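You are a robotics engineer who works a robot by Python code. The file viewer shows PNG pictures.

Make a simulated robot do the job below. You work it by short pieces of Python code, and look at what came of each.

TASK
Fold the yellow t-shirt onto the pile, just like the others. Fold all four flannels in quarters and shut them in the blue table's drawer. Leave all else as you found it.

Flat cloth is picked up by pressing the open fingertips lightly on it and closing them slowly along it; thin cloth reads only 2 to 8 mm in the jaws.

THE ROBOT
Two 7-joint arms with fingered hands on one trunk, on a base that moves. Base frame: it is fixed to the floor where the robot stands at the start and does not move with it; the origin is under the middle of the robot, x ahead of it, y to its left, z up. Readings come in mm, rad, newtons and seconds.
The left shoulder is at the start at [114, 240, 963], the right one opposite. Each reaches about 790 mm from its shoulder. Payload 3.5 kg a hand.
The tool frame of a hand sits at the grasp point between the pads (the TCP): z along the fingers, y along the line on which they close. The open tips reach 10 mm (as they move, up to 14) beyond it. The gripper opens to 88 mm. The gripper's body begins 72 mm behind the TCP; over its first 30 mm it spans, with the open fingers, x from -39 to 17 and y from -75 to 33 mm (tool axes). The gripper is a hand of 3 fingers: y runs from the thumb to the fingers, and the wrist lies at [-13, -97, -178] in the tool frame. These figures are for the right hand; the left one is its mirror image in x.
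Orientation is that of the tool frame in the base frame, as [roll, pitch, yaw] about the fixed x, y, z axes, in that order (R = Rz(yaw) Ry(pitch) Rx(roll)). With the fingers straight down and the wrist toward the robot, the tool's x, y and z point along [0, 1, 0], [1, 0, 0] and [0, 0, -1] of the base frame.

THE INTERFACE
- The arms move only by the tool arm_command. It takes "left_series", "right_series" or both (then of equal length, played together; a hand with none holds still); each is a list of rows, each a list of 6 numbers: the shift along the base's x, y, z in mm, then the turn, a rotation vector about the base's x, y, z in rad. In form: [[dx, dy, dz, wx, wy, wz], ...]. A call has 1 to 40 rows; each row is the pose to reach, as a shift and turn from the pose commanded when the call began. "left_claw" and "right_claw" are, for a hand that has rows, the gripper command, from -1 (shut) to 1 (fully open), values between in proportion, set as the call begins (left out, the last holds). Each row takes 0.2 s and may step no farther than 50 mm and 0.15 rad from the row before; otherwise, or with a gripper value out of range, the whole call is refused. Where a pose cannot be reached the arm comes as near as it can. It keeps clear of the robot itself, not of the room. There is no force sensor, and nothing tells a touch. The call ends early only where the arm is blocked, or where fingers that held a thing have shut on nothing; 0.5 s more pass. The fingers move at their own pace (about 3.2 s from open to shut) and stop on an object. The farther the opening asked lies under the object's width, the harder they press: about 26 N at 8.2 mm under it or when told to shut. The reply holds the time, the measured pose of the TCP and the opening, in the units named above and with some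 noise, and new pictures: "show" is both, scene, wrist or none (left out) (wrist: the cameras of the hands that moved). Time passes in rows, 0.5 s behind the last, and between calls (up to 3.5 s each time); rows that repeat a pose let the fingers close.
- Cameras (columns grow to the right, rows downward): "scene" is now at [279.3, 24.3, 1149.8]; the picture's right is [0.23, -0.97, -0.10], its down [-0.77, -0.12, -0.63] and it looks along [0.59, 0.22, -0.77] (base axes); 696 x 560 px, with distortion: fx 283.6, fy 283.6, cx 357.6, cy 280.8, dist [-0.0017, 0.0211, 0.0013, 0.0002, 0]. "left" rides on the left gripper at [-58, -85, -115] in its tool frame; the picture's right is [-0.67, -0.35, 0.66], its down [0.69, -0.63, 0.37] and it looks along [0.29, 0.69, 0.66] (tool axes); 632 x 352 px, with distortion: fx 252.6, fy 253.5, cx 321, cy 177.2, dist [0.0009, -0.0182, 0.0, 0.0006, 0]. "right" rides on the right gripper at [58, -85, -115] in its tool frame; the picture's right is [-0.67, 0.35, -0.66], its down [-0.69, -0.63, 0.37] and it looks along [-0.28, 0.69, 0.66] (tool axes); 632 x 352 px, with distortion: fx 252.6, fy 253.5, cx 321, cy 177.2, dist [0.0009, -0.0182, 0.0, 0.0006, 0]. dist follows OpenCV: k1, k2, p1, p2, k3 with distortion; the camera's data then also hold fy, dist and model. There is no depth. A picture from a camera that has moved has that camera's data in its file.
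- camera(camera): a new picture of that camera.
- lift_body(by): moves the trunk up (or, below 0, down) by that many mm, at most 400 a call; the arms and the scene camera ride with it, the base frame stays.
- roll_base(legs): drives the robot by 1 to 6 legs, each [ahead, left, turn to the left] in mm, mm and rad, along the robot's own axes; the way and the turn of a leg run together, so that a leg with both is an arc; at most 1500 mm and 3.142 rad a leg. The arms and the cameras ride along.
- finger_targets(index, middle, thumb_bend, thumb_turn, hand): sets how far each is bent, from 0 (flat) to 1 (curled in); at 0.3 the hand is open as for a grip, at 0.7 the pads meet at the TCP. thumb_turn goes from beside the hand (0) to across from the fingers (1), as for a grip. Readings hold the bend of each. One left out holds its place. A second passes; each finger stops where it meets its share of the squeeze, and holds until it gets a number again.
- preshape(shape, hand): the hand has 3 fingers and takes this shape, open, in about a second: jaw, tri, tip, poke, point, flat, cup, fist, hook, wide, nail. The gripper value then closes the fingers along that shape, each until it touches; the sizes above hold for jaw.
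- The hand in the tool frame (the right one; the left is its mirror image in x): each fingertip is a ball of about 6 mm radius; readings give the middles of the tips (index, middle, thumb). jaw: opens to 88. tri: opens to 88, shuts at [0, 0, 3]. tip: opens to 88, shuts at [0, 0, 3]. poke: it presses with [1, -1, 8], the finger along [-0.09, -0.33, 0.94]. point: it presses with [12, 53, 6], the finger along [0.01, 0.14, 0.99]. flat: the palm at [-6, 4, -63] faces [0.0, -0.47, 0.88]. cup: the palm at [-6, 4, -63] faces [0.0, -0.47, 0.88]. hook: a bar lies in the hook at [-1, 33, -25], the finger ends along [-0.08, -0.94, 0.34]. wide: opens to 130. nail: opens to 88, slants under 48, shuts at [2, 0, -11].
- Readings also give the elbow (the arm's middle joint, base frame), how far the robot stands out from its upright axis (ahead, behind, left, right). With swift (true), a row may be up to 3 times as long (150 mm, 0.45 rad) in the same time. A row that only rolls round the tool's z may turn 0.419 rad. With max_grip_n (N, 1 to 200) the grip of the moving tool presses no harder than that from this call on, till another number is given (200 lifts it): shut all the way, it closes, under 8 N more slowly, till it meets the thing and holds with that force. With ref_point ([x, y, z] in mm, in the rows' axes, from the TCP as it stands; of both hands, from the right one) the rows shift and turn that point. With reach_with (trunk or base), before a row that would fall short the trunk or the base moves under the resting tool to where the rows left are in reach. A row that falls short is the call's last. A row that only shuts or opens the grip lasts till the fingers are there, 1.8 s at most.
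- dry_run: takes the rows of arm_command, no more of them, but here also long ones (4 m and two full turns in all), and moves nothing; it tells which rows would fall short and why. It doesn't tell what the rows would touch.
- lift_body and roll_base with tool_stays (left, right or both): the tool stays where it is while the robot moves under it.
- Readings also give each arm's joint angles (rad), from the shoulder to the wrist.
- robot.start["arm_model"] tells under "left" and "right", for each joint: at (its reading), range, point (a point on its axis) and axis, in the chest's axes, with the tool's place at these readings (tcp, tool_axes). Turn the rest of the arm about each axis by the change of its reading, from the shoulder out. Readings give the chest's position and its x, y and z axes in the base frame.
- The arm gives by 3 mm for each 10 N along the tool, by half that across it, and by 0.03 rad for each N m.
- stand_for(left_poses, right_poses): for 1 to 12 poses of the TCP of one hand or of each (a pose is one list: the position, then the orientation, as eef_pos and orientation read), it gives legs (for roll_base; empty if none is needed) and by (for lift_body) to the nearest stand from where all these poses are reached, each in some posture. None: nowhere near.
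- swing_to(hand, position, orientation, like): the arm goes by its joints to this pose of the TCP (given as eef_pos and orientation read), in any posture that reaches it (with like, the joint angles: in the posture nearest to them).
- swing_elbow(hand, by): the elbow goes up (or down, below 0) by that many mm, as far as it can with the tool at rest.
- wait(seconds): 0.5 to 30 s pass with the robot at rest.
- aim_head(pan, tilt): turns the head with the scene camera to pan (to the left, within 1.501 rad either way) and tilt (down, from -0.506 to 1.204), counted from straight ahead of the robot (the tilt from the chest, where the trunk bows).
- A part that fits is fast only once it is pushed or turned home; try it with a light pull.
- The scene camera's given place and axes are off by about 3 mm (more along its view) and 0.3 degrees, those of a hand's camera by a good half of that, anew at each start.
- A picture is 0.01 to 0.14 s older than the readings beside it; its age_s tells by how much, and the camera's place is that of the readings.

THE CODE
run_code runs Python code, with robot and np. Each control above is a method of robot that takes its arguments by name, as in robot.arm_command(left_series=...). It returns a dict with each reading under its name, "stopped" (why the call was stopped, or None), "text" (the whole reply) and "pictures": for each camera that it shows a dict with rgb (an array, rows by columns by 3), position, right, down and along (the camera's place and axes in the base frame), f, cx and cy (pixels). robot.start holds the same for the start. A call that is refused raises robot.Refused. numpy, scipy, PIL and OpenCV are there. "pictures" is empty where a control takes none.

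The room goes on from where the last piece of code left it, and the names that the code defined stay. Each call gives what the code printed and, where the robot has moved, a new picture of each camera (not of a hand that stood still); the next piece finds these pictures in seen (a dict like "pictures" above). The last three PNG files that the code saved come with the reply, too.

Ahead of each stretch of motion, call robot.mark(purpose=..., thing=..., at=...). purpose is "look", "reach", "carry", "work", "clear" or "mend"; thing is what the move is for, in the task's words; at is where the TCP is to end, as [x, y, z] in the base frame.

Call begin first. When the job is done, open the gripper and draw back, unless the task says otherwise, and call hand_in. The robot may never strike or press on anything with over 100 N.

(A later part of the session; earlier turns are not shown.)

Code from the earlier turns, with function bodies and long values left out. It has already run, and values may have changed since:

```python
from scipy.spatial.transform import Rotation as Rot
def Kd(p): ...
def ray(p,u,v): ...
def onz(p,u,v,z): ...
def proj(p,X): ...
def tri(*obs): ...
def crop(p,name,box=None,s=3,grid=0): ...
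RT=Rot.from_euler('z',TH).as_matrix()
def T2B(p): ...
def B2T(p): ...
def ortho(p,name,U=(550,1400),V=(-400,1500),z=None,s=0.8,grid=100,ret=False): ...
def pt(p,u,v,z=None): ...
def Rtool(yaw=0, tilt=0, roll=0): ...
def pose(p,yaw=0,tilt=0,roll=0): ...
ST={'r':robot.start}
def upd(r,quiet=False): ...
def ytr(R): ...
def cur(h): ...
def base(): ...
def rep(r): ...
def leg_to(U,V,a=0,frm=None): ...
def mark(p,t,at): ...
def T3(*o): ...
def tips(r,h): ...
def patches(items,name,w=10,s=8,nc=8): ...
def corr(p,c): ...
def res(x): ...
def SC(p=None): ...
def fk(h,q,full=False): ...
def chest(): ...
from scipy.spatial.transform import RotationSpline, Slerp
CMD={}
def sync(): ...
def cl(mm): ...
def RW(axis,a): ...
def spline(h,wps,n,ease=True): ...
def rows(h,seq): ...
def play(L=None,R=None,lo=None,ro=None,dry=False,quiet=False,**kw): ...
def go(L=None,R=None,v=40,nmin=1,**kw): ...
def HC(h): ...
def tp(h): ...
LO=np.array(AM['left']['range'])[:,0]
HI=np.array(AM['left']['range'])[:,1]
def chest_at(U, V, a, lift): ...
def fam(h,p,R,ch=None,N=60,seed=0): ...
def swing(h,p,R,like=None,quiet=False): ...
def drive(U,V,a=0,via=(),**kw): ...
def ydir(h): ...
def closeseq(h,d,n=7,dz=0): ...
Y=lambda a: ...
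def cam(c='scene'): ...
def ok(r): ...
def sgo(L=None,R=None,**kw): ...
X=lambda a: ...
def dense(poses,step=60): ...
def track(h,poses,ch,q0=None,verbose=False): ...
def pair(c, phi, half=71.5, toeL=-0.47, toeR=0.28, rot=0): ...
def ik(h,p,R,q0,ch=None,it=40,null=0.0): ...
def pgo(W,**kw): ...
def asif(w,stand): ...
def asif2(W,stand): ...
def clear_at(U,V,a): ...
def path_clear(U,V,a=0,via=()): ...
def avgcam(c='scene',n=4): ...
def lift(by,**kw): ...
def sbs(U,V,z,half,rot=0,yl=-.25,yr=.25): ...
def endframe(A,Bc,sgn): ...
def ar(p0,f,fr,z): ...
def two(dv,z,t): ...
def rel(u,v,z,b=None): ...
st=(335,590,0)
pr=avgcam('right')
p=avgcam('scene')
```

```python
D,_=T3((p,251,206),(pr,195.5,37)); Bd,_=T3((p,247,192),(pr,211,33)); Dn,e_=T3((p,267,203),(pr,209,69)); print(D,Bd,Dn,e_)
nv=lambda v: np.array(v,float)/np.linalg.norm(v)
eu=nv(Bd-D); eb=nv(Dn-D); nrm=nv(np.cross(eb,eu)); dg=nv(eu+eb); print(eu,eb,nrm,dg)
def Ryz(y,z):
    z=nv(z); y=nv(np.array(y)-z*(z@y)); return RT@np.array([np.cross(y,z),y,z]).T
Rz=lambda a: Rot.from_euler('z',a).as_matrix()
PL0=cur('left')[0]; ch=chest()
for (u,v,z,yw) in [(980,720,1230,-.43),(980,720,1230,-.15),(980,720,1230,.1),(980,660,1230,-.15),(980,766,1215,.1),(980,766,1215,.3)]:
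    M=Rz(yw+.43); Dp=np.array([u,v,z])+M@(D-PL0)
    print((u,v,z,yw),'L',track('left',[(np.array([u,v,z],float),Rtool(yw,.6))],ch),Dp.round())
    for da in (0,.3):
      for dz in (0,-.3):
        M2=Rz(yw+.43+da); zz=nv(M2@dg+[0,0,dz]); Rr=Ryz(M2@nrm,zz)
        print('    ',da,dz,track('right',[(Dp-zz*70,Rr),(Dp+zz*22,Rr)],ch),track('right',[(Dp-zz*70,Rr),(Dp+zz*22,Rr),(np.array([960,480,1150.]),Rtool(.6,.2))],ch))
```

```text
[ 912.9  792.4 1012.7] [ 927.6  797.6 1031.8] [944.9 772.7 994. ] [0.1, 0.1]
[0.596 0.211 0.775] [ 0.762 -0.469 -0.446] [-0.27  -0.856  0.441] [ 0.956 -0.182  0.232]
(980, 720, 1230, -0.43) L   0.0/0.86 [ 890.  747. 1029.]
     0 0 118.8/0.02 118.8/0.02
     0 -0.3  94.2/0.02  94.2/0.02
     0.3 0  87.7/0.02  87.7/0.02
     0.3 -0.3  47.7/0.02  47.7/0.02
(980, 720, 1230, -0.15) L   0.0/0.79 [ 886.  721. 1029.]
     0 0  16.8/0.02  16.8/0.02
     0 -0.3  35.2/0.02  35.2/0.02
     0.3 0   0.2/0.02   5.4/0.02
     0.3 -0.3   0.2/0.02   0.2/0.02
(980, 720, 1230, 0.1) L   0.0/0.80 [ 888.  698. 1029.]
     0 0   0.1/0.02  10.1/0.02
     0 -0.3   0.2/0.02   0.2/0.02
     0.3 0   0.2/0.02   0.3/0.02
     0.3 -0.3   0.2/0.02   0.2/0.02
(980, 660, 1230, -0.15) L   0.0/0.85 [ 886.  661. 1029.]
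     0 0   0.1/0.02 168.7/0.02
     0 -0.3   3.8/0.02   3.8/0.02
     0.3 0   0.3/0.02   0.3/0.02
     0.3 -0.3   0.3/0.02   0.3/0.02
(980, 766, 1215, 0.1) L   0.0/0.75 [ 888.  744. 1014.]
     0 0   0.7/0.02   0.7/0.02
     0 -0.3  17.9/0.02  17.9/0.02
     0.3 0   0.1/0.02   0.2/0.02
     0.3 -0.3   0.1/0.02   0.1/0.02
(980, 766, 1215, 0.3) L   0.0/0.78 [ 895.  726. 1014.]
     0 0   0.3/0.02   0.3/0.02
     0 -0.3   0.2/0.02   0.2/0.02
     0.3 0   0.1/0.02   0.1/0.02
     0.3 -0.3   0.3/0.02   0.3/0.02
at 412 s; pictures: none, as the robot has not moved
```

```python
print(LO.round(2),HI.round(2))
for (u,v,z,yw) in [(980,760,1215,.4),(980,760,1215,.6),(960,780,1215,.75),(980,720,1215,.5)]:
    M=Rz(yw+.43); Dp=np.array([u,v,z])+M@(D-PL0)
    print((u,v,z,yw),'L',track('left',[(np.array([u,v,z],float),Rtool(yw,.6))],ch,verbose=True),Dp.round())
    for da,dz,up in ((0,0,0),(0,-.3,0),(0.1,-.4,.35)):
        M2=Rz(yw+.43+da); zz=nv(M2@dg+[0,0,dz]); Rr=Ryz(M2@nrm+[0,0,up],zz)
        print('    ',da,dz,up,track('right',[(Dp-zz*70,Rr),(Dp+zz*22,Rr),(np.array([960,480,1150.]),Rtool(.6,.2))],ch,verbose=True))
```

```text
[-1.15 -0.4  -2.57  0.03 -2.86 -2.86 -3.  ] [2.97 2.57 2.57 2.51 2.86 2.86 3.  ]
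   left [ 980.  760. 1215.] 0.0 [ 1.78  0.91 -1.18  1.66  1.22 -1.98  2.07] [ 673.  949. 1254.]
(980, 760, 1215, 0.4) L   0.0/0.79 [ 899.  712. 1014.]
   right [845. 671. 997.] 0.1 [ 0.22 -0.38 -0.48  1.45  0.47  0.72  0.01] [429. 480. 888.]
   right [ 916.  724. 1019.] 0.0 [ 0.68 -0.38 -0.44  1.03  0.69  0.96 -0.13] [531. 496. 932.]
   right [ 960.  480. 1150.] 0.0 [ 2.45  0.86 -2.41  1.46  2.84 -0.41 -0.18] [ 611.  280. 1390.]
     0 0 0   0.2/0.02
   right [ 843.  670. 1019.] 0.2 [ 0.18 -0.38 -0.56  1.75 -1.39 -0.57  2.38] [418. 481. 887.]
   right [ 917.  725. 1012.] 0.0 [ 0.59 -0.38 -0.47  1.3  -1.44 -0.76  2.74] [512. 492. 920.]
   right [ 960.  480. 1150.] 0.0 [ 1.38  0.72 -0.49  1.45  1.6  -1.64  0.69] [ 681.  240. 1143.]
     0 -0.3 0   0.2/0.02
   right [ 848.  665. 1026.] 0.0 [ 0.17 -0.38 -0.44  1.83 -0.86 -0.26  1.47] [418. 478. 886.]
   right [ 915.  726. 1010.] 0.1 [ 0.53 -0.37 -0.38  1.38 -1.54 -0.39  2.37] [503. 485. 912.]
   right [ 960.  480. 1150.] 0.0 [ 1.43  0.8  -0.63  1.46  1.65 -1.53  0.68] [ 676.  226. 1163.]
     0.1 -0.4 0.35   0.2/0.02
   left [ 980.  760. 1215.] 0.0 [ 1.82  0.8  -1.22  1.53  1.35 -2.25  2.29] [ 685.  915. 1258.]
(980, 760, 1215, 0.6) L   0.0/0.61 [ 910.  697. 1014.]
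   right [865. 646. 997.] 0.0 [ 0.25 -0.3  -0.35  1.53  0.25  0.42  0.55] [440. 456. 880.]
   right [ 925.  712. 1019.] 0.2 [ 0.6  -0.38 -0.27  1.15  0.4   0.58  0.35] [518. 488. 921.]
   right [ 960.  480. 1150.] 0.0 [ 1.29  0.44 -0.12  1.45  1.44 -1.99  0.67] [ 690.  301. 1093.]
     0 0 0   0.2/0.02
   right [ 864.  644. 1019.] 0.1 [ 0.19 -0.38 -0.34  1.82 -0.45 -0.25  1.36] [424. 476. 886.]
   right [ 925.  713. 1012.] 0.1 [ 0.53 -0.38 -0.31  1.4  -1.38 -0.32  2.42] [503. 486. 912.]
   right [ 960.  480. 1150.] 0.0 [ 1.53  0.91 -0.85  1.46  1.72 -1.34  0.66] [ 668.  211. 1198.]
     0 -0.3 0   0.3/0.02
   right [ 870.  641. 1026.] 0.0 [ 0.33 -0.15 -0.36  1.84  0.05 -0.28  0.9 ] [467. 414. 874.]
   right [ 923.  714. 1010.] 0.0 [ 0.54 -0.34 -0.24  1.42 -0.12 -0.07  0.84] [509. 474. 909.]
   right [ 960.  480. 1150.] 0.0 [ 1.38  0.73 -0.5   1.45  1.61 -1.63  0.68] [ 681.  239. 1144.]
     0.1 -0.4 0.35   0.1/0.06
   left [ 960.  780. 1215.] 0.0 [ 1.87  0.81 -1.29  1.55  1.58 -2.49  2.56] [ 681.  916. 1270.]
(960, 780, 1215, 0.75) L   0.0/0.37 [ 901.  707. 1014.]
   right [863. 650. 997.] 0.0 [ 0.32 -0.14 -0.44  1.55  0.44  0.37  0.6 ] [464. 412. 872.]
   right [ 912.  725. 1019.] 0.0 [ 0.6  -0.29 -0.37  1.2   0.44  0.48  0.5 ] [524. 467. 913.]
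   right [ 960.  480. 1150.] 0.0 [ 1.32  0.58 -0.29  1.45  1.52 -1.83  0.68] [ 687.  269. 1114.]
     0 0 0   0.0/0.11
   right [ 862.  648. 1019.] 0.0 [ 0.26 -0.26 -0.34  1.83  0.06 -0.3   1.04] [445. 443. 876.]
   right [ 913.  725. 1012.] 0.2 [ 0.51 -0.38 -0.28  1.43 -0.74 -0.14  1.72] [498. 484. 910.]
   right [ 960.  480. 1150.] 0.0 [ 1.61  0.96 -0.99  1.47  1.77 -1.24  0.64] [ 662.  206. 1219.]
     0 -0.3 0   0.2/0.02
   right [ 869.  646. 1026.] 0.0 [ 0.42  0.02 -0.4   1.81  0.33 -0.27  0.85] [498. 368. 877.]
   right [ 911.  726. 1010.] 0.0 [ 0.59 -0.18 -0.37  1.43  0.19 -0.08  0.77] [533. 435. 905.]
   right [ 960.  480. 1150.] 0.0 [ 1.4   0.76 -0.56  1.46  1.63 -1.59  0.68] [ 679.  233. 1152.]
     0.1 -0.4 0.35   0.0/0.22
   left [ 980.  720. 1215.] 0.0 [ 1.84  0.74 -1.21  1.52  1.31 -2.18  2.24] [ 690.  898. 1259.]
(980, 720, 1215, 0.5) L   0.0/0.69 [ 904.  664. 1014.]
   right [854. 618. 997.] 0.0 [ 0.15 -0.35 -0.33  1.61  0.18  0.43  0.53] [414. 466. 880.]
   right [ 920.  678. 1019.] 0.0 [ 0.51 -0.38 -0.27  1.26  0.45  0.58  0.23] [500. 485. 910.]
   right [ 960.  480. 1150.] 0.0 [ 1.28  0.39 -0.06  1.45  1.41 -2.04  0.66] [ 691.  313. 1088.]
     0 0 0   0.2/0.02
   right [ 853.  617. 1019.] 0.1 [ 0.11 -0.38 -0.37  1.89 -0.74 -0.27  1.61] [404. 476. 884.]
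   right [ 921.  679. 1012.] 0.1 [ 0.45 -0.38 -0.31  1.49 -1.38 -0.38  2.4 ] [486. 483. 904.]
   right [ 960.  480. 1150.] 0.0 [ 1.46  0.85 -0.71  1.46  1.68 -1.46  0.67] [ 673.  219. 1176.]
     0 -0.3 0   0.3/0.02
   right [ 858.  612. 1026.] 0.0 [ 0.23 -0.19 -0.34  1.93 -0.07 -0.3   0.94] [438. 423. 869.]
   right [ 919.  680. 1010.] 0.0 [ 0.44 -0.38 -0.21  1.53 -0.25 -0.09  0.89] [485. 480. 902.]
   right [ 960.  480. 1150.] 0.0 [ 1.37  0.71 -0.47  1.45  1.59 -1.66  0.69] [ 682.  243. 1139.]
     0.1 -0.4 0.35   0.1/0.02
at 412 s; pictures: none, as the robot has not moved
```

```python
def trk(h,poses,q0=None):
    q=np.array(ST['r'][h+'_joint angles'] if q0 is None else q0); c,C=ch
    P,Q=fk(h,q); prev=(c+C@P,RT@C@Q); worst=0;mm=9;ez=9e9
    for w in poses:
        for p_,R_ in dense([prev,w])[1:]:
            q,e,el=ik(h,p_,R_,q,ch,it=10,null=.12); worst=max(worst,e); mm=min(mm,np.min(np.minimum(q-LO,HI-q))); ez=min(ez,el[2])
        prev=w
    return worst,mm,ez,q
res=[]
for v in (620,680,740):
  for z in (1230,1280):
    for yw in (.1,.35,.6):
        PLn=np.array([985,v,z],float); l=trk('left',[(PLn,Rtool(yw,.6))])
        if l[0]>1: continue
        Dp=PLn+Rz(yw+.43)@(D-PL0)
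        for da,dz,up in ((0,-.2,.3),(.2,-.2,.3),(.2,0,.45),(.3,-.4,.3)):
            M=Rz(yw+.43);M2=Rz(yw+.43+da); zz=nv(M2@dg+[0,0,dz]); Rr=Ryz(M@nrm+[0,0,up],zz)
            r=trk('right',[(Dp-zz*60,Rr),(Dp+zz*22,Rr)])
            res.append((round(min(l[1],r[1]),2),round(r[2]),v,z,yw,da,dz,up,round(np.degrees(np.arccos((RT.T@Rr)[:,1]@(M@nrm)))),r[3].round(2)))
for r in sorted(res,key=lambda r:-r[0])[:14]: print(r)
```

```text
(np.float64(0.52), 924, 620, 1230, 0.6, 0.2, 0, 0.45, 20, array([ 0.69,  0.36, -0.69,  1.39,  0.74,  0.78,  0.38]))
(np.float64(0.52), 911, 620, 1230, 0.6, 0.3, -0.4, 0.3, 29, array([ 0.58,  0.32, -0.4 ,  1.67,  0.81, -0.13,  0.67]))
(np.float64(0.52), 921, 620, 1280, 0.6, 0.2, 0, 0.45, 20, array([ 0.68,  0.34, -0.57,  1.52,  0.82,  0.57,  0.36]))
(np.float64(0.52), 904, 680, 1230, 0.6, 0.2, 0, 0.45, 20, array([ 0.72,  0.17, -0.65,  1.28,  0.63,  0.75,  0.37]))
(np.float64(0.52), 898, 680, 1230, 0.6, 0.3, -0.4, 0.3, 29, array([ 0.61,  0.13, -0.4 ,  1.59,  0.59, -0.16,  0.75]))
(np.float64(0.51), 898, 620, 1230, 0.6, 0.2, -0.2, 0.3, 20, array([ 0.56,  0.26, -0.44,  1.58,  0.79,  0.23,  0.47]))
(np.float64(0.51), 892, 620, 1280, 0.6, 0.2, -0.2, 0.3, 20, array([ 0.56,  0.15, -0.29,  1.69,  0.71, -0.02,  0.59]))
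(np.float64(0.51), 916, 620, 1280, 0.6, 0.3, -0.4, 0.3, 29, array([ 0.62,  0.29, -0.32,  1.76,  0.71, -0.32,  0.86]))
(np.float64(0.51), 900, 680, 1280, 0.6, 0.2, 0, 0.45, 20, array([ 0.71,  0.13, -0.52,  1.42,  0.67,  0.53,  0.37]))
(np.float64(0.51), 907, 680, 1280, 0.6, 0.3, -0.4, 0.3, 29, array([ 0.66,  0.11, -0.34,  1.69,  0.51, -0.34,  0.92]))
(np.float64(0.46), 882, 680, 1230, 0.6, 0.2, -0.2, 0.3, 20, array([ 0.58,  0.06, -0.41,  1.48,  0.59,  0.2 ,  0.51]))
(np.float64(0.4), 896, 740, 1230, 0.6, 0.2, 0, 0.45, 20, array([ 0.78, -0.  , -0.61,  1.11,  0.52,  0.78,  0.36]))
(np.float64(0.38), 865, 620, 1230, 0.35, 0.2, 0, 0.45, 20, array([ 0.49, -0.02, -0.36,  1.44,  0.39,  0.61,  0.3 ]))
(np.float64(0.38), 881, 680, 1280, 0.6, 0.2, -0.2, 0.3, 20, array([ 0.6 , -0.02, -0.3 ,  1.6 ,  0.5 , -0.02,  0.63]))
at 412 s; pictures: none, as the robot has not moved
```

```python
yw=.55; PLn=np.array([985,640,1230.]); M=Rz(yw+.43); Dp=PLn+M@(D-PL0)
zz=nv(Rz(yw+.43+.2)@dg+[0,0,-.15]); Rr=Ryz(M@nrm+[0,0,.35],zz); print(Dp,zz,(RT.T@Rr)[:,1])
mark('reach','grey flannel',Dp+zz*22)
sgo([(PLn,Rtool(yw,.6))],[(Dp-zz*70,Rr)],ro=34,v=28)
```

```text
[ 912.252  580.086 1028.6  ] [0.545 0.834 0.084] [ 0.575 -0.445  0.687]
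every row is in reach
t 416.4 STOP: None | base [335.497 594.51   -0.008] chest [ 348.  593. 1163.] bow 0.13
   left [ 985.9  640.  1230.4] [ 0.55  0.61 -0.  ] op 0.0 q [ 1.94  0.46 -1.22  1.23  1.35 -2.27  2.29] el [ 696.  810. 1269.]
   right [ 874.   521.6 1022.8] [-0.66  0.76  1.68] op 32.8 q [ 0.34  0.34 -0.41  1.81  0.71  0.29  0.49] el [481. 270. 884.]
   err {'left': array([0.9, 0. , 0.4]), 'right': array([-0.1, -0.1,  0. ])}
at 416 s; pictures: scene, right, left
```

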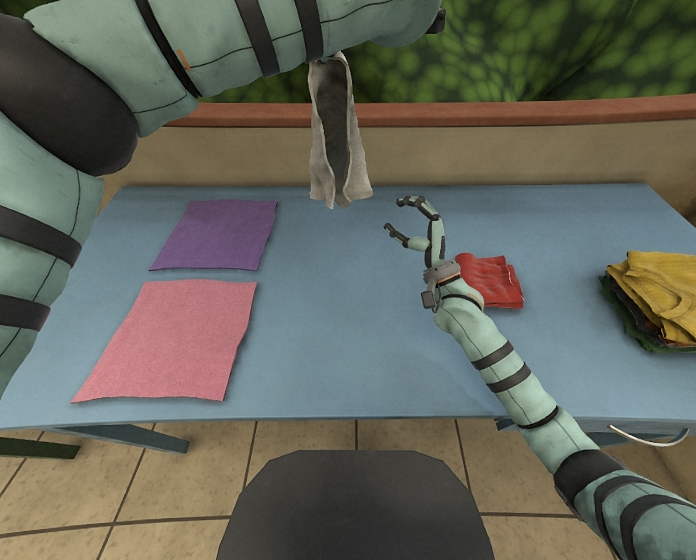

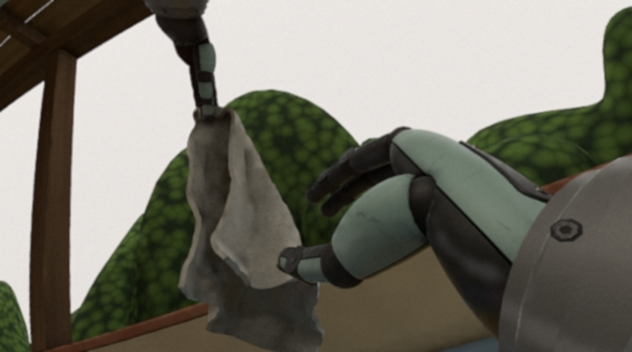

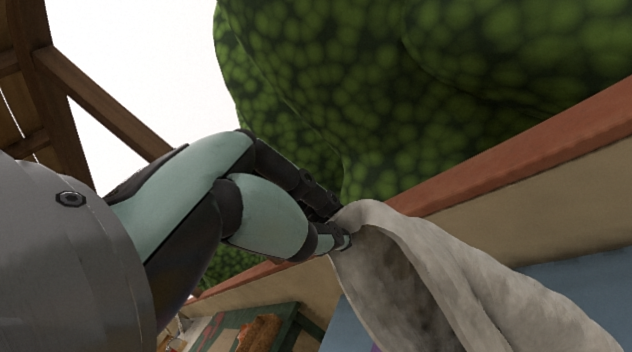

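```python
pr=avgcam('right');p=avgcam('scene')
crop(pr,'r.png',(150,170,330,340),6,10);crop(p,'s.png',(290,130,410,240),8,10)
```

```text
at 420 s; pictures: r.png, s.png
```

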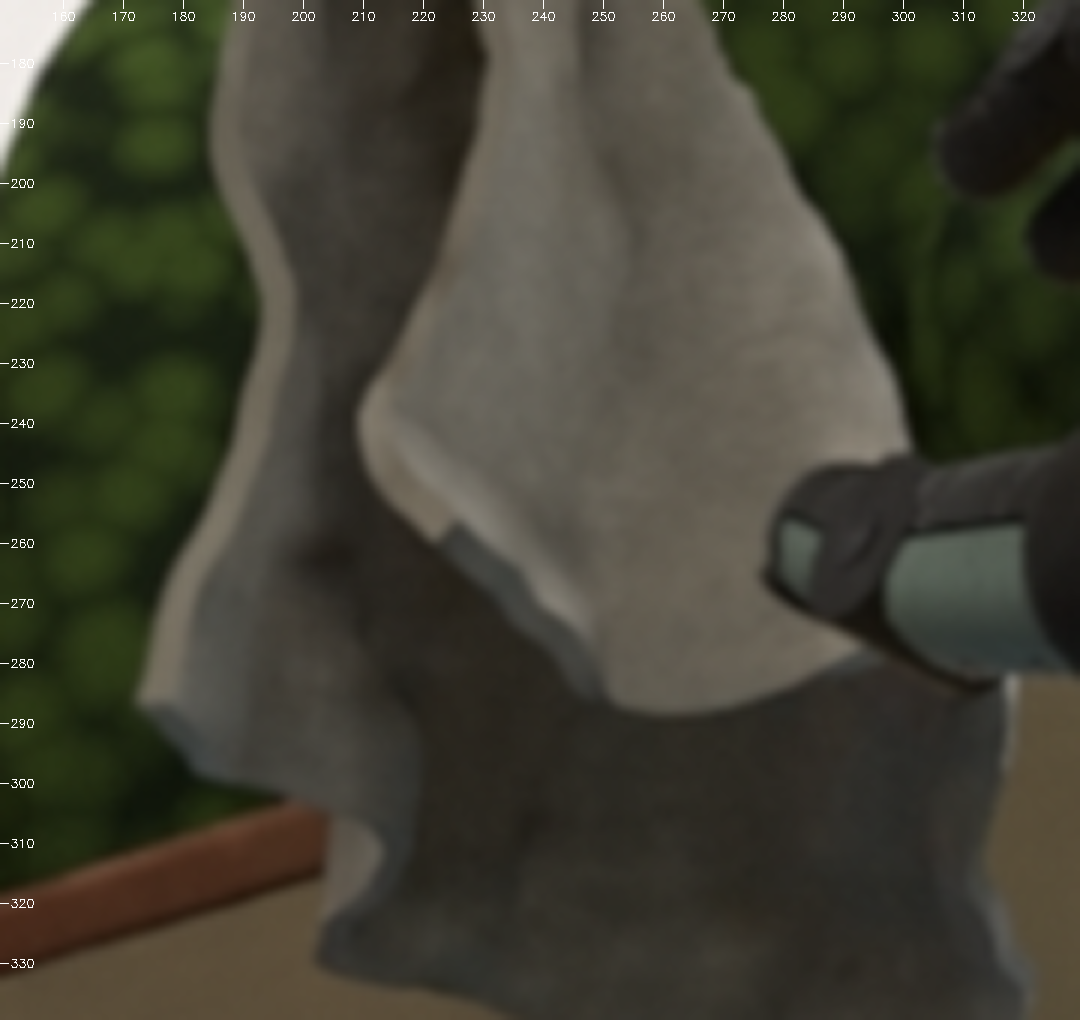

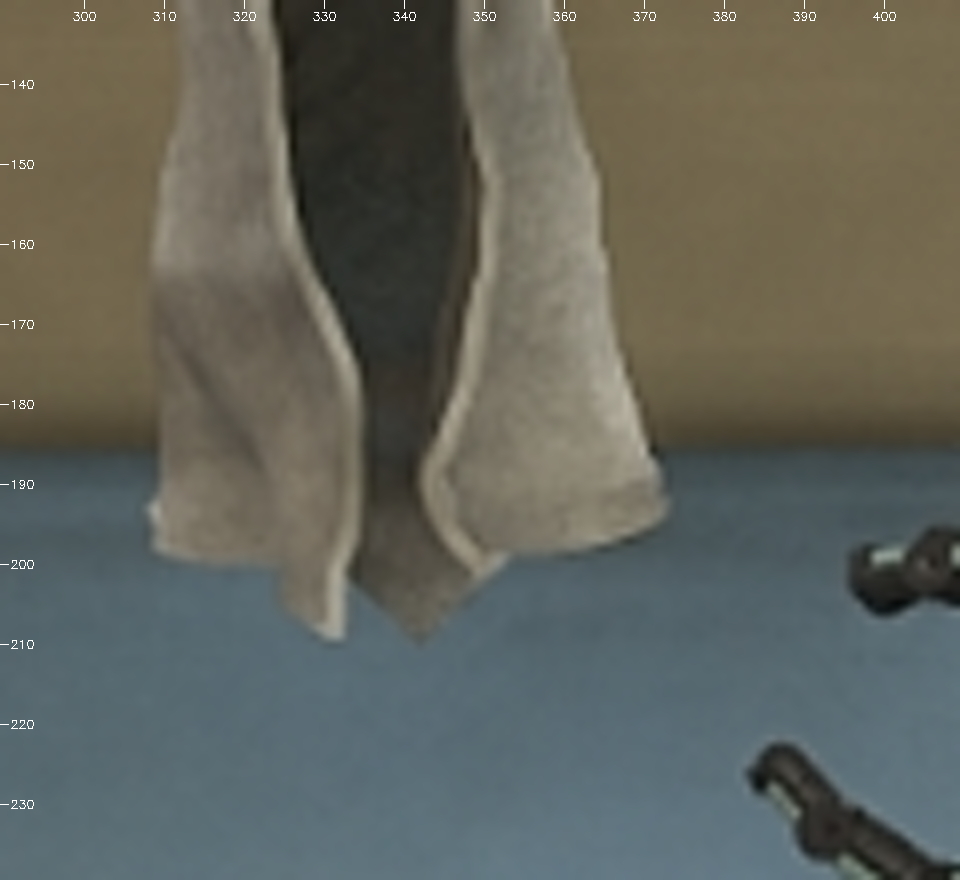

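```python
D,e1=T3((p,350,200.5),(pr,224,258)); Bd,e2_=T3((p,344,189),(pr,212,239)); E,e3=T3((p,331.5,209),(pr,175,286)); U2,e4=T3((p,349,170),(pr,225,208))
print(D,e1,Bd,e2_,E,e3,U2,e4)
Tm=RT.T@Rr; P0=cur('right')[0]
for nme,q in(('D',D),('bend',Bd),('E',E),('up',U2)): print(nme,(Tm.T@(q-P0)).round(1))
# bottom edge: 25 and 50 mm from D along the rays of the right camera
for uv,d in(((235,268),24.5),((247,282),48)):
    o,r=ray(pr,*uv); o=B2T(o); r=B2T(r); w=o-D; t=-r@w+np.sqrt((r@w)**2-w@w+d*d); q=o+t*r; print('edge',q.round(1),(Tm.T@(q-P0)).round(1))
```

```text
[ 908.9  603.1 1026.5] [0.6, 0.6] [ 915.4  614.4 1046.2] [1.5, 1.5] [ 895.6  637.6 1017.3] [0.8, 0.8] [ 931.   605.9 1073.7] [2.7, 2.7]
D [  8.  -13.6  87.3]
bend [ 21.9  -1.4 101.9]
E [ 20.7 -42.9 108.1]
up [ 29.5  30.3 105.7]
edge [ 931.1  609.9 1018.7] [ -9.   -9.3 104.5]
edge [ 950.9  613.1 1005.5] [-29.5  -8.3 116.8]
at 420 s; pictures: none, as the robot has not moved
```

```python
Pc=CMD['right'][0]
g=Pc+Tm@np.array([6,-2,112]); mark('reach','grey flannel',g)
sgo(None,[(Pc+Tm@np.array([6,-6,72]),Rr),(g,Rr)],v=20,quiet=True)
crop(cam('right'),'r0.png',None,2,50)
play(None,[(g,Rr)]*2,ro=0,max_grip_n=15)
pr=cam('right');p=cam('scene')
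crop(pr,'r.png',None,2,50);crop(p,'s.png',(290,130,410,240),8,10)
```

```text
every row is in reach
t 425.0 STOP: None | base [335.497 594.51   -0.008] chest [ 348.  593. 1163.] bow 0.13
   left [ 986.1  640.5 1230.3] [ 0.55  0.61 -0.  ] op 0.0 q [ 1.94  0.46 -1.22  1.23  1.35 -2.27  2.29] el [ 697.  811. 1269.]
   right [ 930.8  618.5 1035. ] [-0.66  0.76  1.68] op 0.0 q [ 0.58  0.09 -0.42  1.5   0.65  0.3   0.4 ] el [544. 357. 899.]
   err {'right': array([ 0.5,  0.5, -0.1])}
at 425 s; pictures: scene, right, r0.png, r.png, s.png
```

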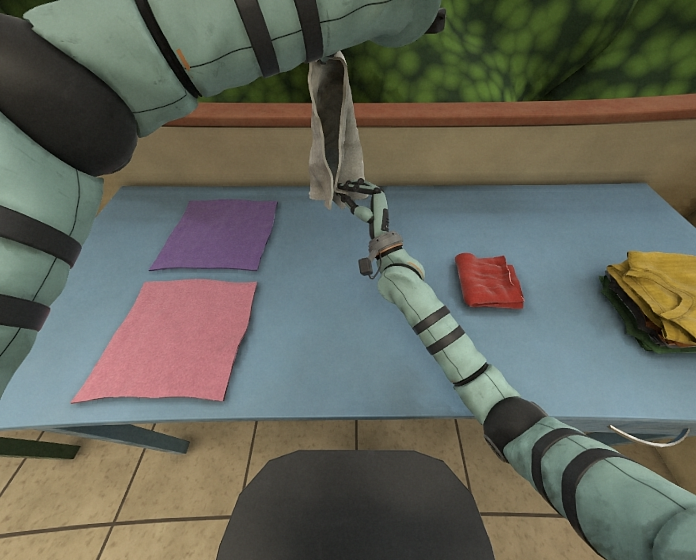

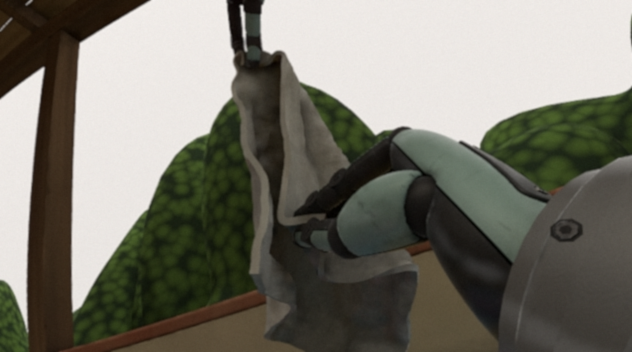

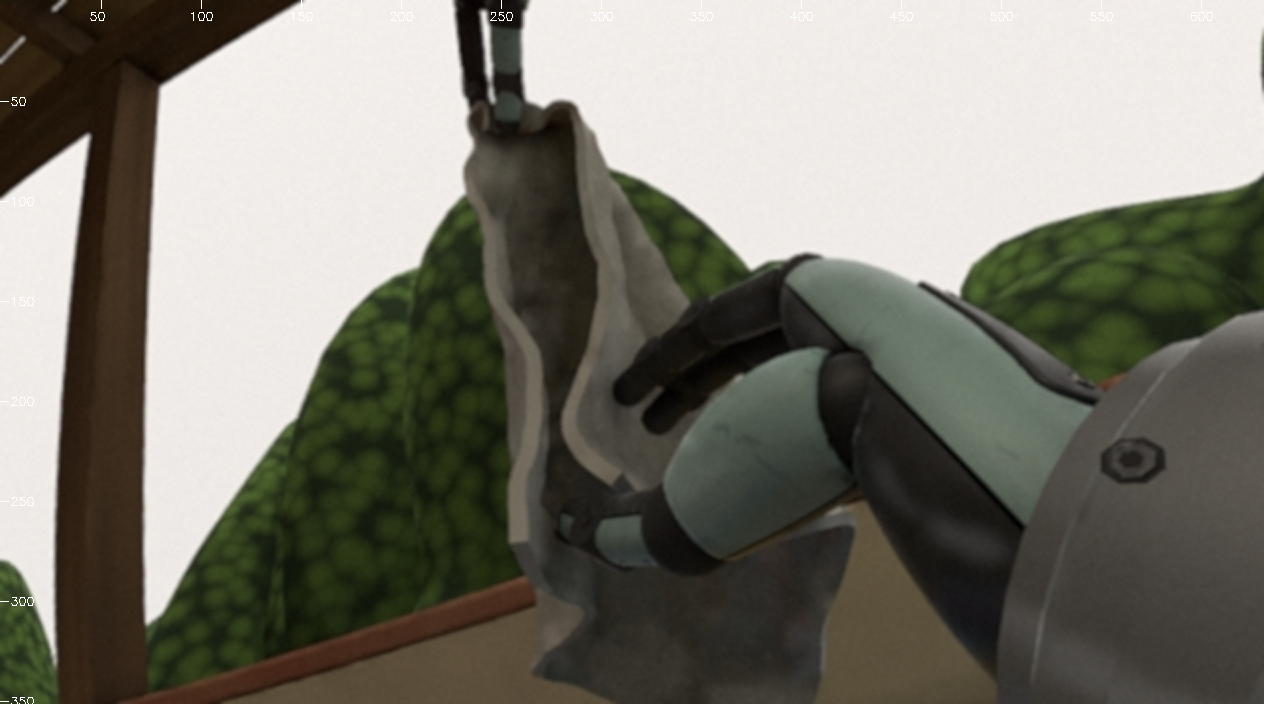

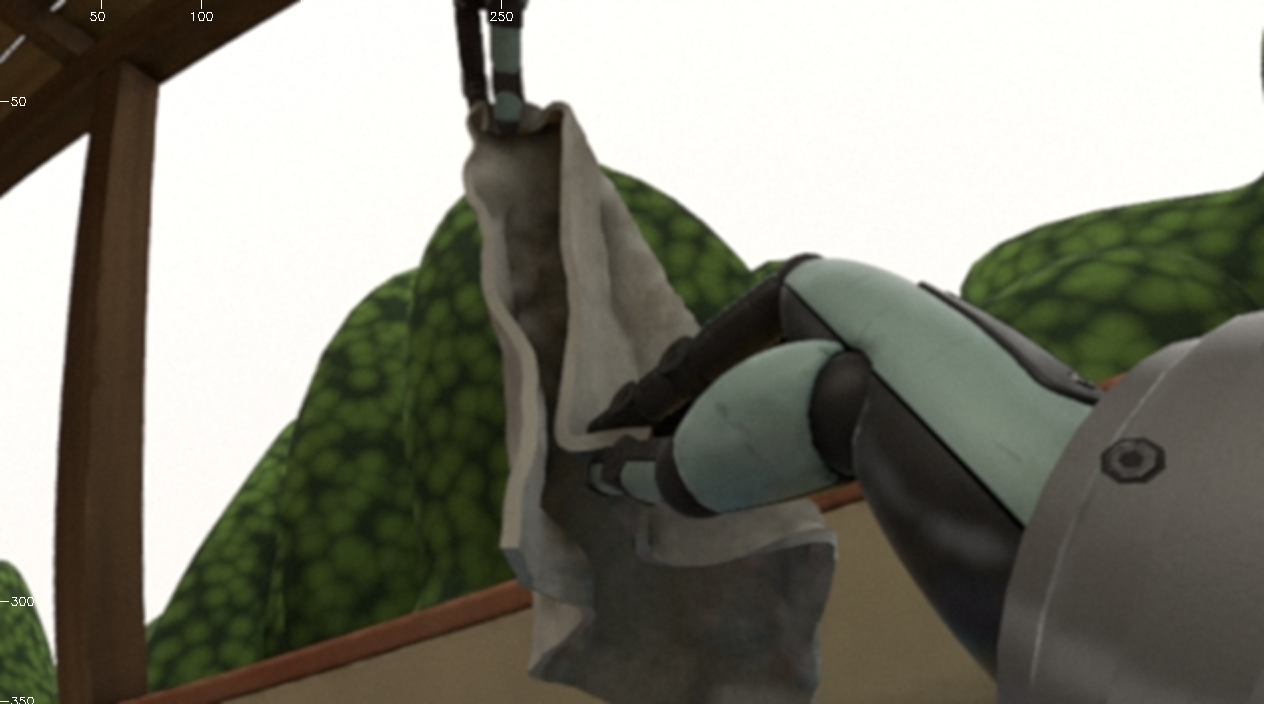

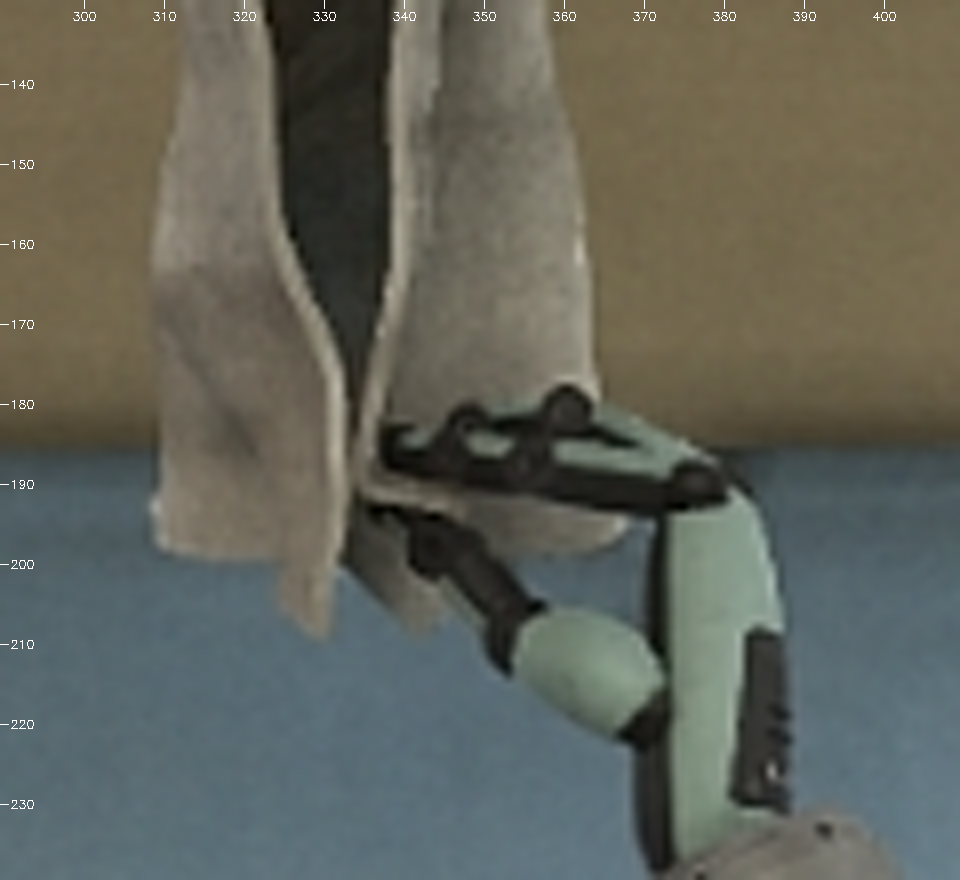

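```python
mark('work','grey flannel',[1040,483,1090])
HLg=(np.array([1040,706,1085.]),Rtool(-.35,.25)); HRg=(np.array([1040,484,1085.]),Rtool(.45,.25))
WL=[([1005,690,1175],Rtool(.1,.45)),HLg]
Rm=Slerp([0,1],Rot.from_matrix([Rr,HRg[1]]))(.45).as_matrix()
WR=[([955,530,1055],Rm),HRg]
sl=spline('left',WL,16);sr=spline('right',WR,16); print([round(np.linalg.norm(a[0]-b_[0])) for a,b_ in zip(sl,sr)])
assert ok(play(sl,sr,dry=True))
play(sl,sr)
p=cam('scene');crop(p,'s.png',(220,60,500,300),4,20)
```

```text
[201, 199, 199, 201, 203, 205, 207, 208, 210, 212, 214, 216, 218, 220, 221, 222]
every row is in reach
t 429.4 STOP: None | base [335.497 594.51   -0.008] chest [ 349.  594. 1163.] bow 0.13
   left [1040.7  705.8 1085.4] [-0.35  0.25  0.  ] op 0.0 q [ 1.56  0.8  -1.06  1.25  1.41 -1.1   0.82] el [ 688.  940. 1187.]
   right [1040.8  484.7 1084.7] [ 0.45  0.25 -0.01] op 0.0 q [ 1.33  0.52 -0.43  1.18  1.23 -1.43  0.54] el [ 692.  290. 1108.]
   err {'left': array([ 0.7, -0.2,  0.4]), 'right': array([ 0.8,  0.7, -0.3])}
at 429 s; pictures: scene, right, left, s.png
```

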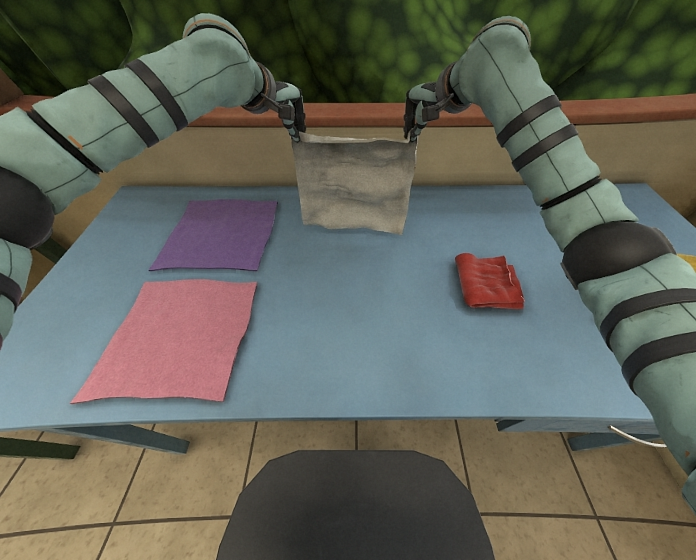

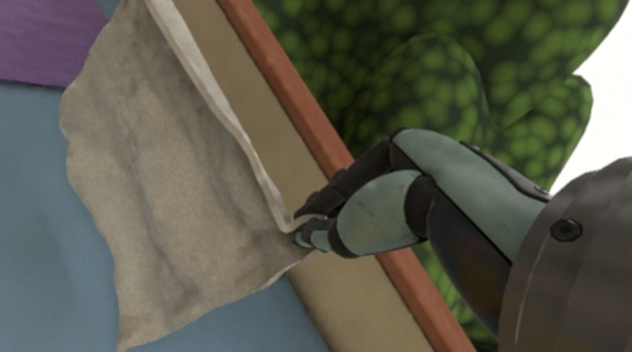

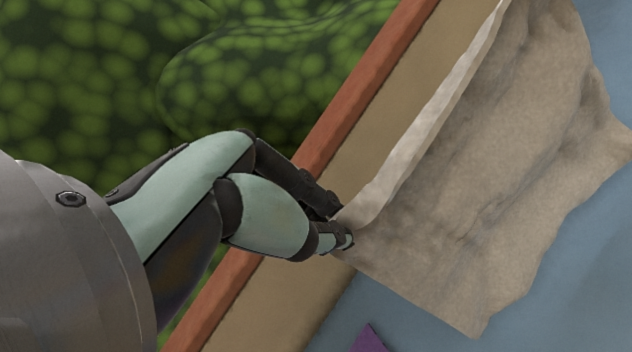

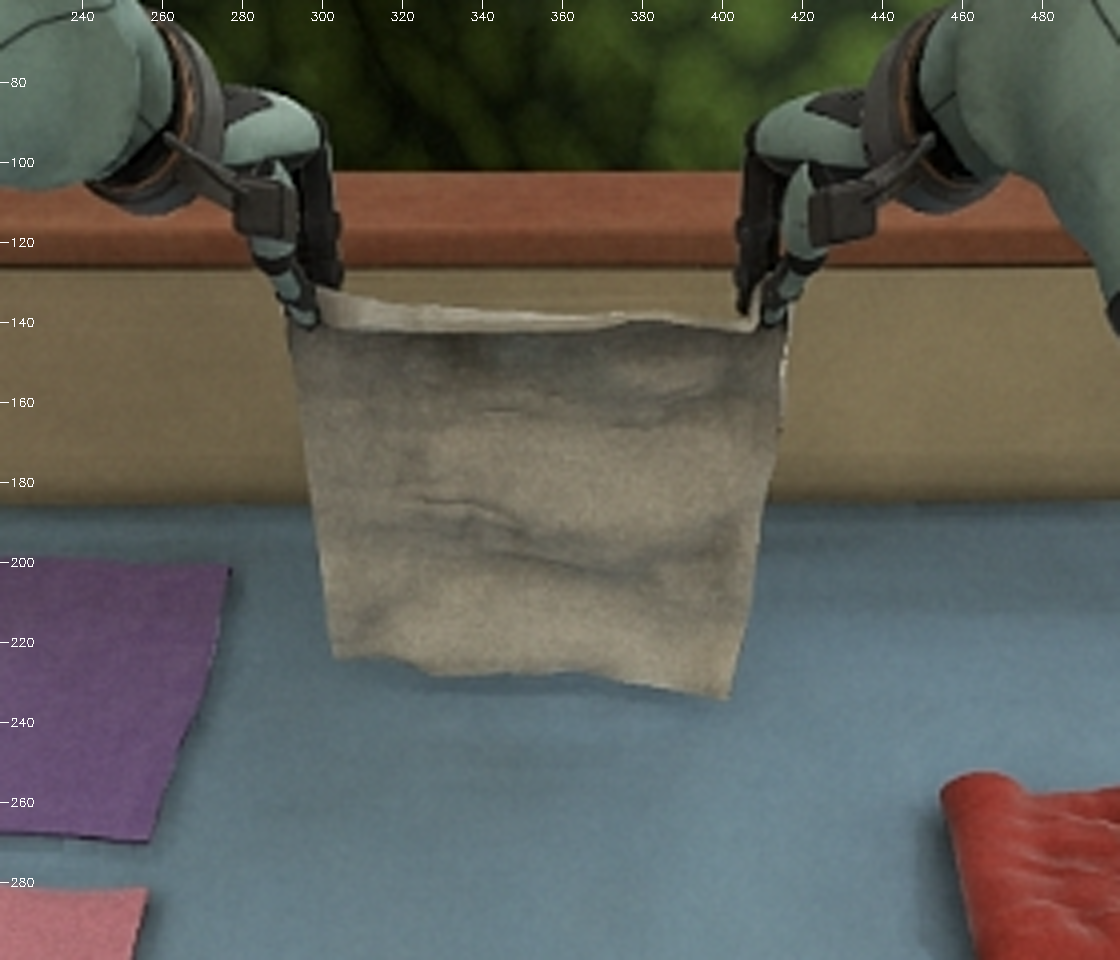

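```python
pl=avgcam('left');pr=avgcam('right');p=avgcam('scene')
crop(p,'s.png',(280,120,430,250),7,10);crop(pr,'r.png',(20,0,340,352),3,20);crop(pl,'l.png',(312,0,632,352),3,20)
```

```text
at 430 s; pictures: s.png, r.png, l.png
```

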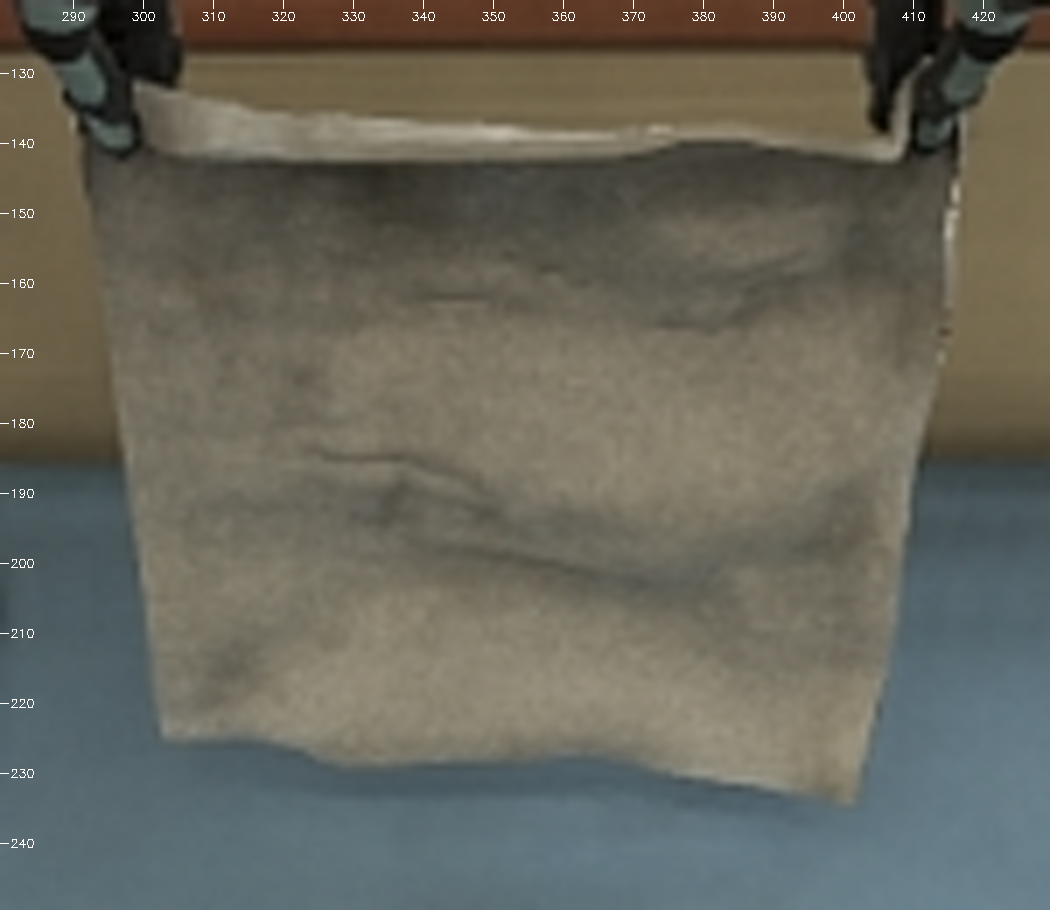

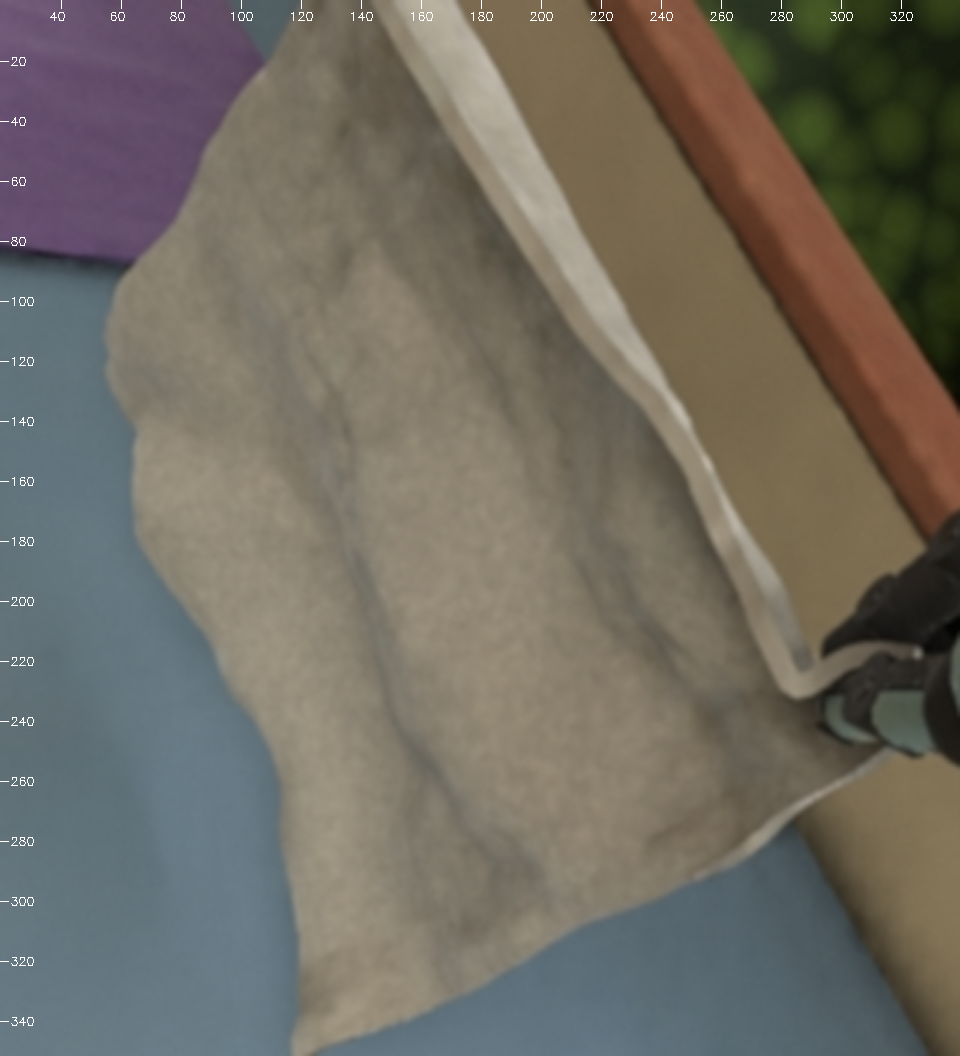

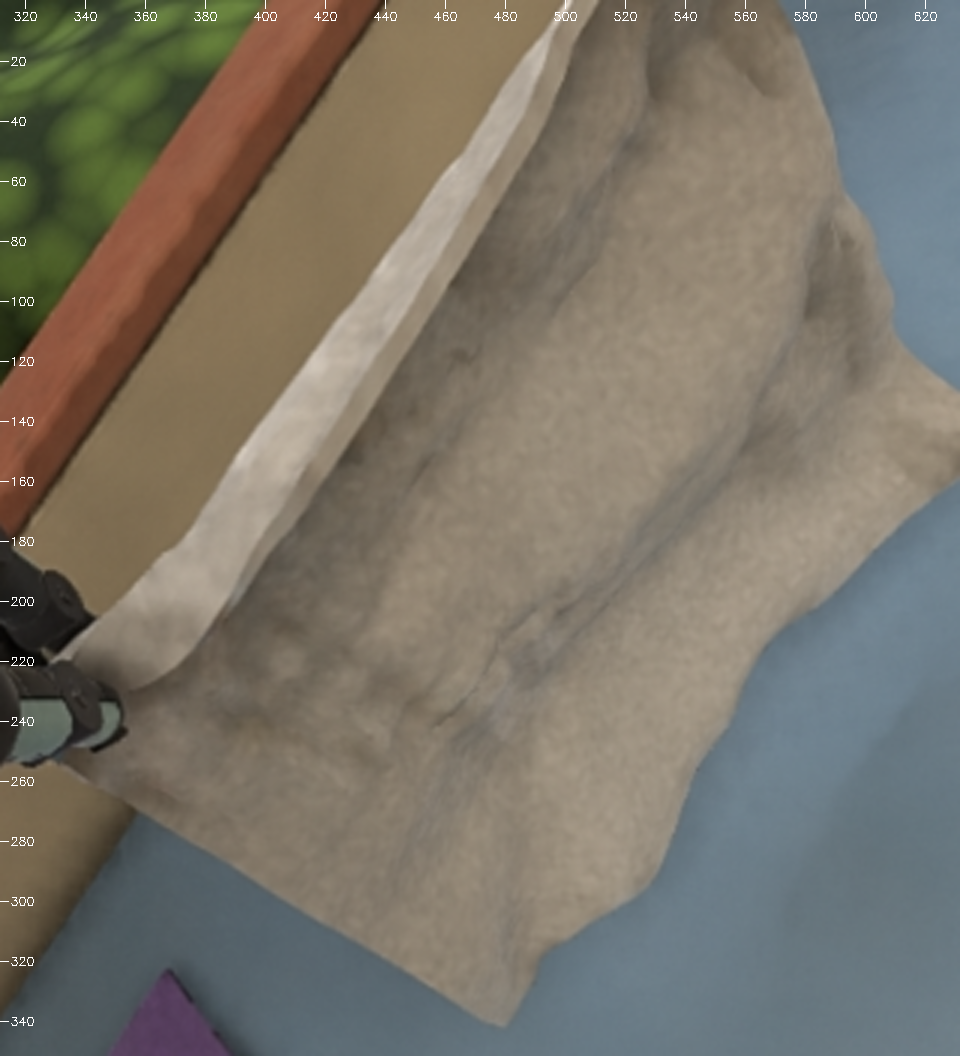

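```python
print(T3((p,303,225),(pl,479,341),(pr,56,110)),T3((p,402,234),(pr,116,352)),T3((p,328,229),(pl,528,293),(pr,65,175)))
def pair(U,z,t,V=595,half=111,yl=-.35,yr=.45): return (np.array([U,V+half,z],float),Y(-t)@Rtool(yl)),(np.array([U,V-half,z],float),Y(-t)@Rtool(yr))
print((RT.T@pair(0,0,.3)[0][1])[:,2])
W1=[pair(900,1085,.1),pair(730,1075,0)]
W2=[pair(790,1035,0),pair(880,960,0),pair(975,890,0)]
W3=[pair(930,905,.1),pair(880,885,.2),pair(830,830,.35)]
go([w[0] for w in W1+W2+W3],[w[1] for w in W1+W2+W3],dry=True)
for h,i in(('left',0),('right',1)): print(track(h,[w[i] for w in W1+W2+W3],chest(),verbose=True))
```

```text
(array([1033.8,  732.1,  862.8]), [7.4, 3.0, 8.9]) (array([1004.3,  475.7,  849.4]), [0.7, 0.7]) (array([1027.4,  664.3,  847.4]), [2.5, 2.6, 1.9])
[ 0.296 -0.    -0.955]
every row is in reach
   left [ 900.  706. 1085.] 0.0 [ 1.57  1.04 -1.11  1.84  1.56 -1.43  1.27] [ 655.  998. 1214.]
   left [ 730.  706. 1075.] 0.0 [ 1.66  1.26 -1.13  2.43  1.75 -1.6   1.77] [ 613. 1037. 1250.]
   left [ 790.  706. 1035.] 0.0 [ 1.52  1.17 -1.16  2.24  1.56 -1.5   1.6 ] [ 630. 1029. 1212.]
   left [880. 706. 960.] 0.0 [ 1.36  0.99 -1.19  1.87  1.35 -1.3   1.31] [ 654. 1002. 1153.]
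   left [975. 706. 890.] 0.0 [ 1.31  0.74 -1.2   1.33  1.3  -1.05  0.93] [ 679.  944. 1107.]
   left [930. 706. 905.] 0.0 [ 1.26  0.87 -1.2   1.67  1.09 -1.12  1.21] [ 660.  983. 1110.]
   left [880. 706. 885.] 0.0 [ 1.12  0.93 -1.21  1.92  0.81 -1.2   1.45] [ 636. 1007. 1087.]
   left [830. 706. 830.] 0.0 [ 0.87  0.89 -1.23  2.04  0.35 -1.27  1.63] [ 597. 1017. 1027.]
  0.0/0.08
   right [ 900.  484. 1085.] 0.0 [ 1.21  0.7  -0.5   1.79  1.52 -1.93  1.11] [ 669.  232. 1094.]
   right [ 730.  484. 1075.] 0.0 [ 1.24  0.99 -0.62  2.39  1.88 -2.05  1.73] [ 638.  167. 1139.]
   right [ 790.  484. 1035.] 0.0 [ 1.11  0.89 -0.63  2.2   1.65 -1.95  1.47] [ 637.  180. 1092.]
   right [880. 484. 960.] 0.0 [ 0.99  0.71 -0.63  1.82  1.34 -1.7   1.05] [ 637.  215. 1037.]
   right [975. 484. 890.] 0.0 [ 1.06  0.51 -0.65  1.27  1.17 -1.35  0.62] [ 657.  272. 1027.]
   right [930. 484. 905.] 0.0 [ 0.93  0.61 -0.65  1.62  1.06 -1.41  0.81] [ 631.  235. 1009.]
   right [880. 484. 885.] 0.0 [ 0.76  0.66 -0.68  1.88  0.86 -1.39  0.93] [591. 211. 978.]
   right [830. 484. 830.] 0.0 [ 0.51  0.65 -0.75  2.01  0.42 -1.21  0.97] [525. 199. 935.]
  0.0/0.12
at 430 s; pictures: scene
```

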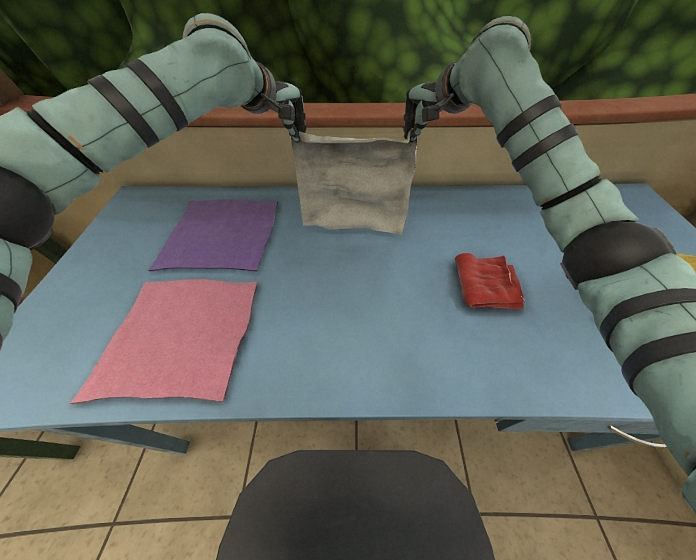

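```python
mark('work','grey flannel',[950,484,893])
W=[pair(900,1083,.1),pair(760,1072,0),pair(745,1058,0),pair(780,1030,0),pair(865,958,0),pair(950,893,0)]
pgo(W,v=32)
pl=avgcam('left');pr=avgcam('right');p=avgcam('scene')
ortho(p,'o.png',U=(700,1060),V=(400,790),z=805,s=3,grid=50)
```

```text
every row is in reach
t 435.0 STOP: None | base [335.497 594.51   -0.008] chest [ 349.  594. 1164.] bow 0.13
   left [950.4 705.4 892.8] [-0.35  0.   -0.  ] op 0.0 q [ 1.31  0.81 -1.24  1.49  1.26 -1.08  1.07] el [ 672.  963. 1116.]
   right [950.4 484.1 893.2] [ 0.45 -0.   -0.  ] op 0.0 q [ 0.97  0.52 -0.59  1.44  1.14 -1.46  0.71] el [ 641.  261. 1010.]
   err {'left': array([ 0.4, -0.6, -0.2]), 'right': array([0.4, 0.1, 0.2])}
at 435 s; pictures: scene, right, left, o.png
```

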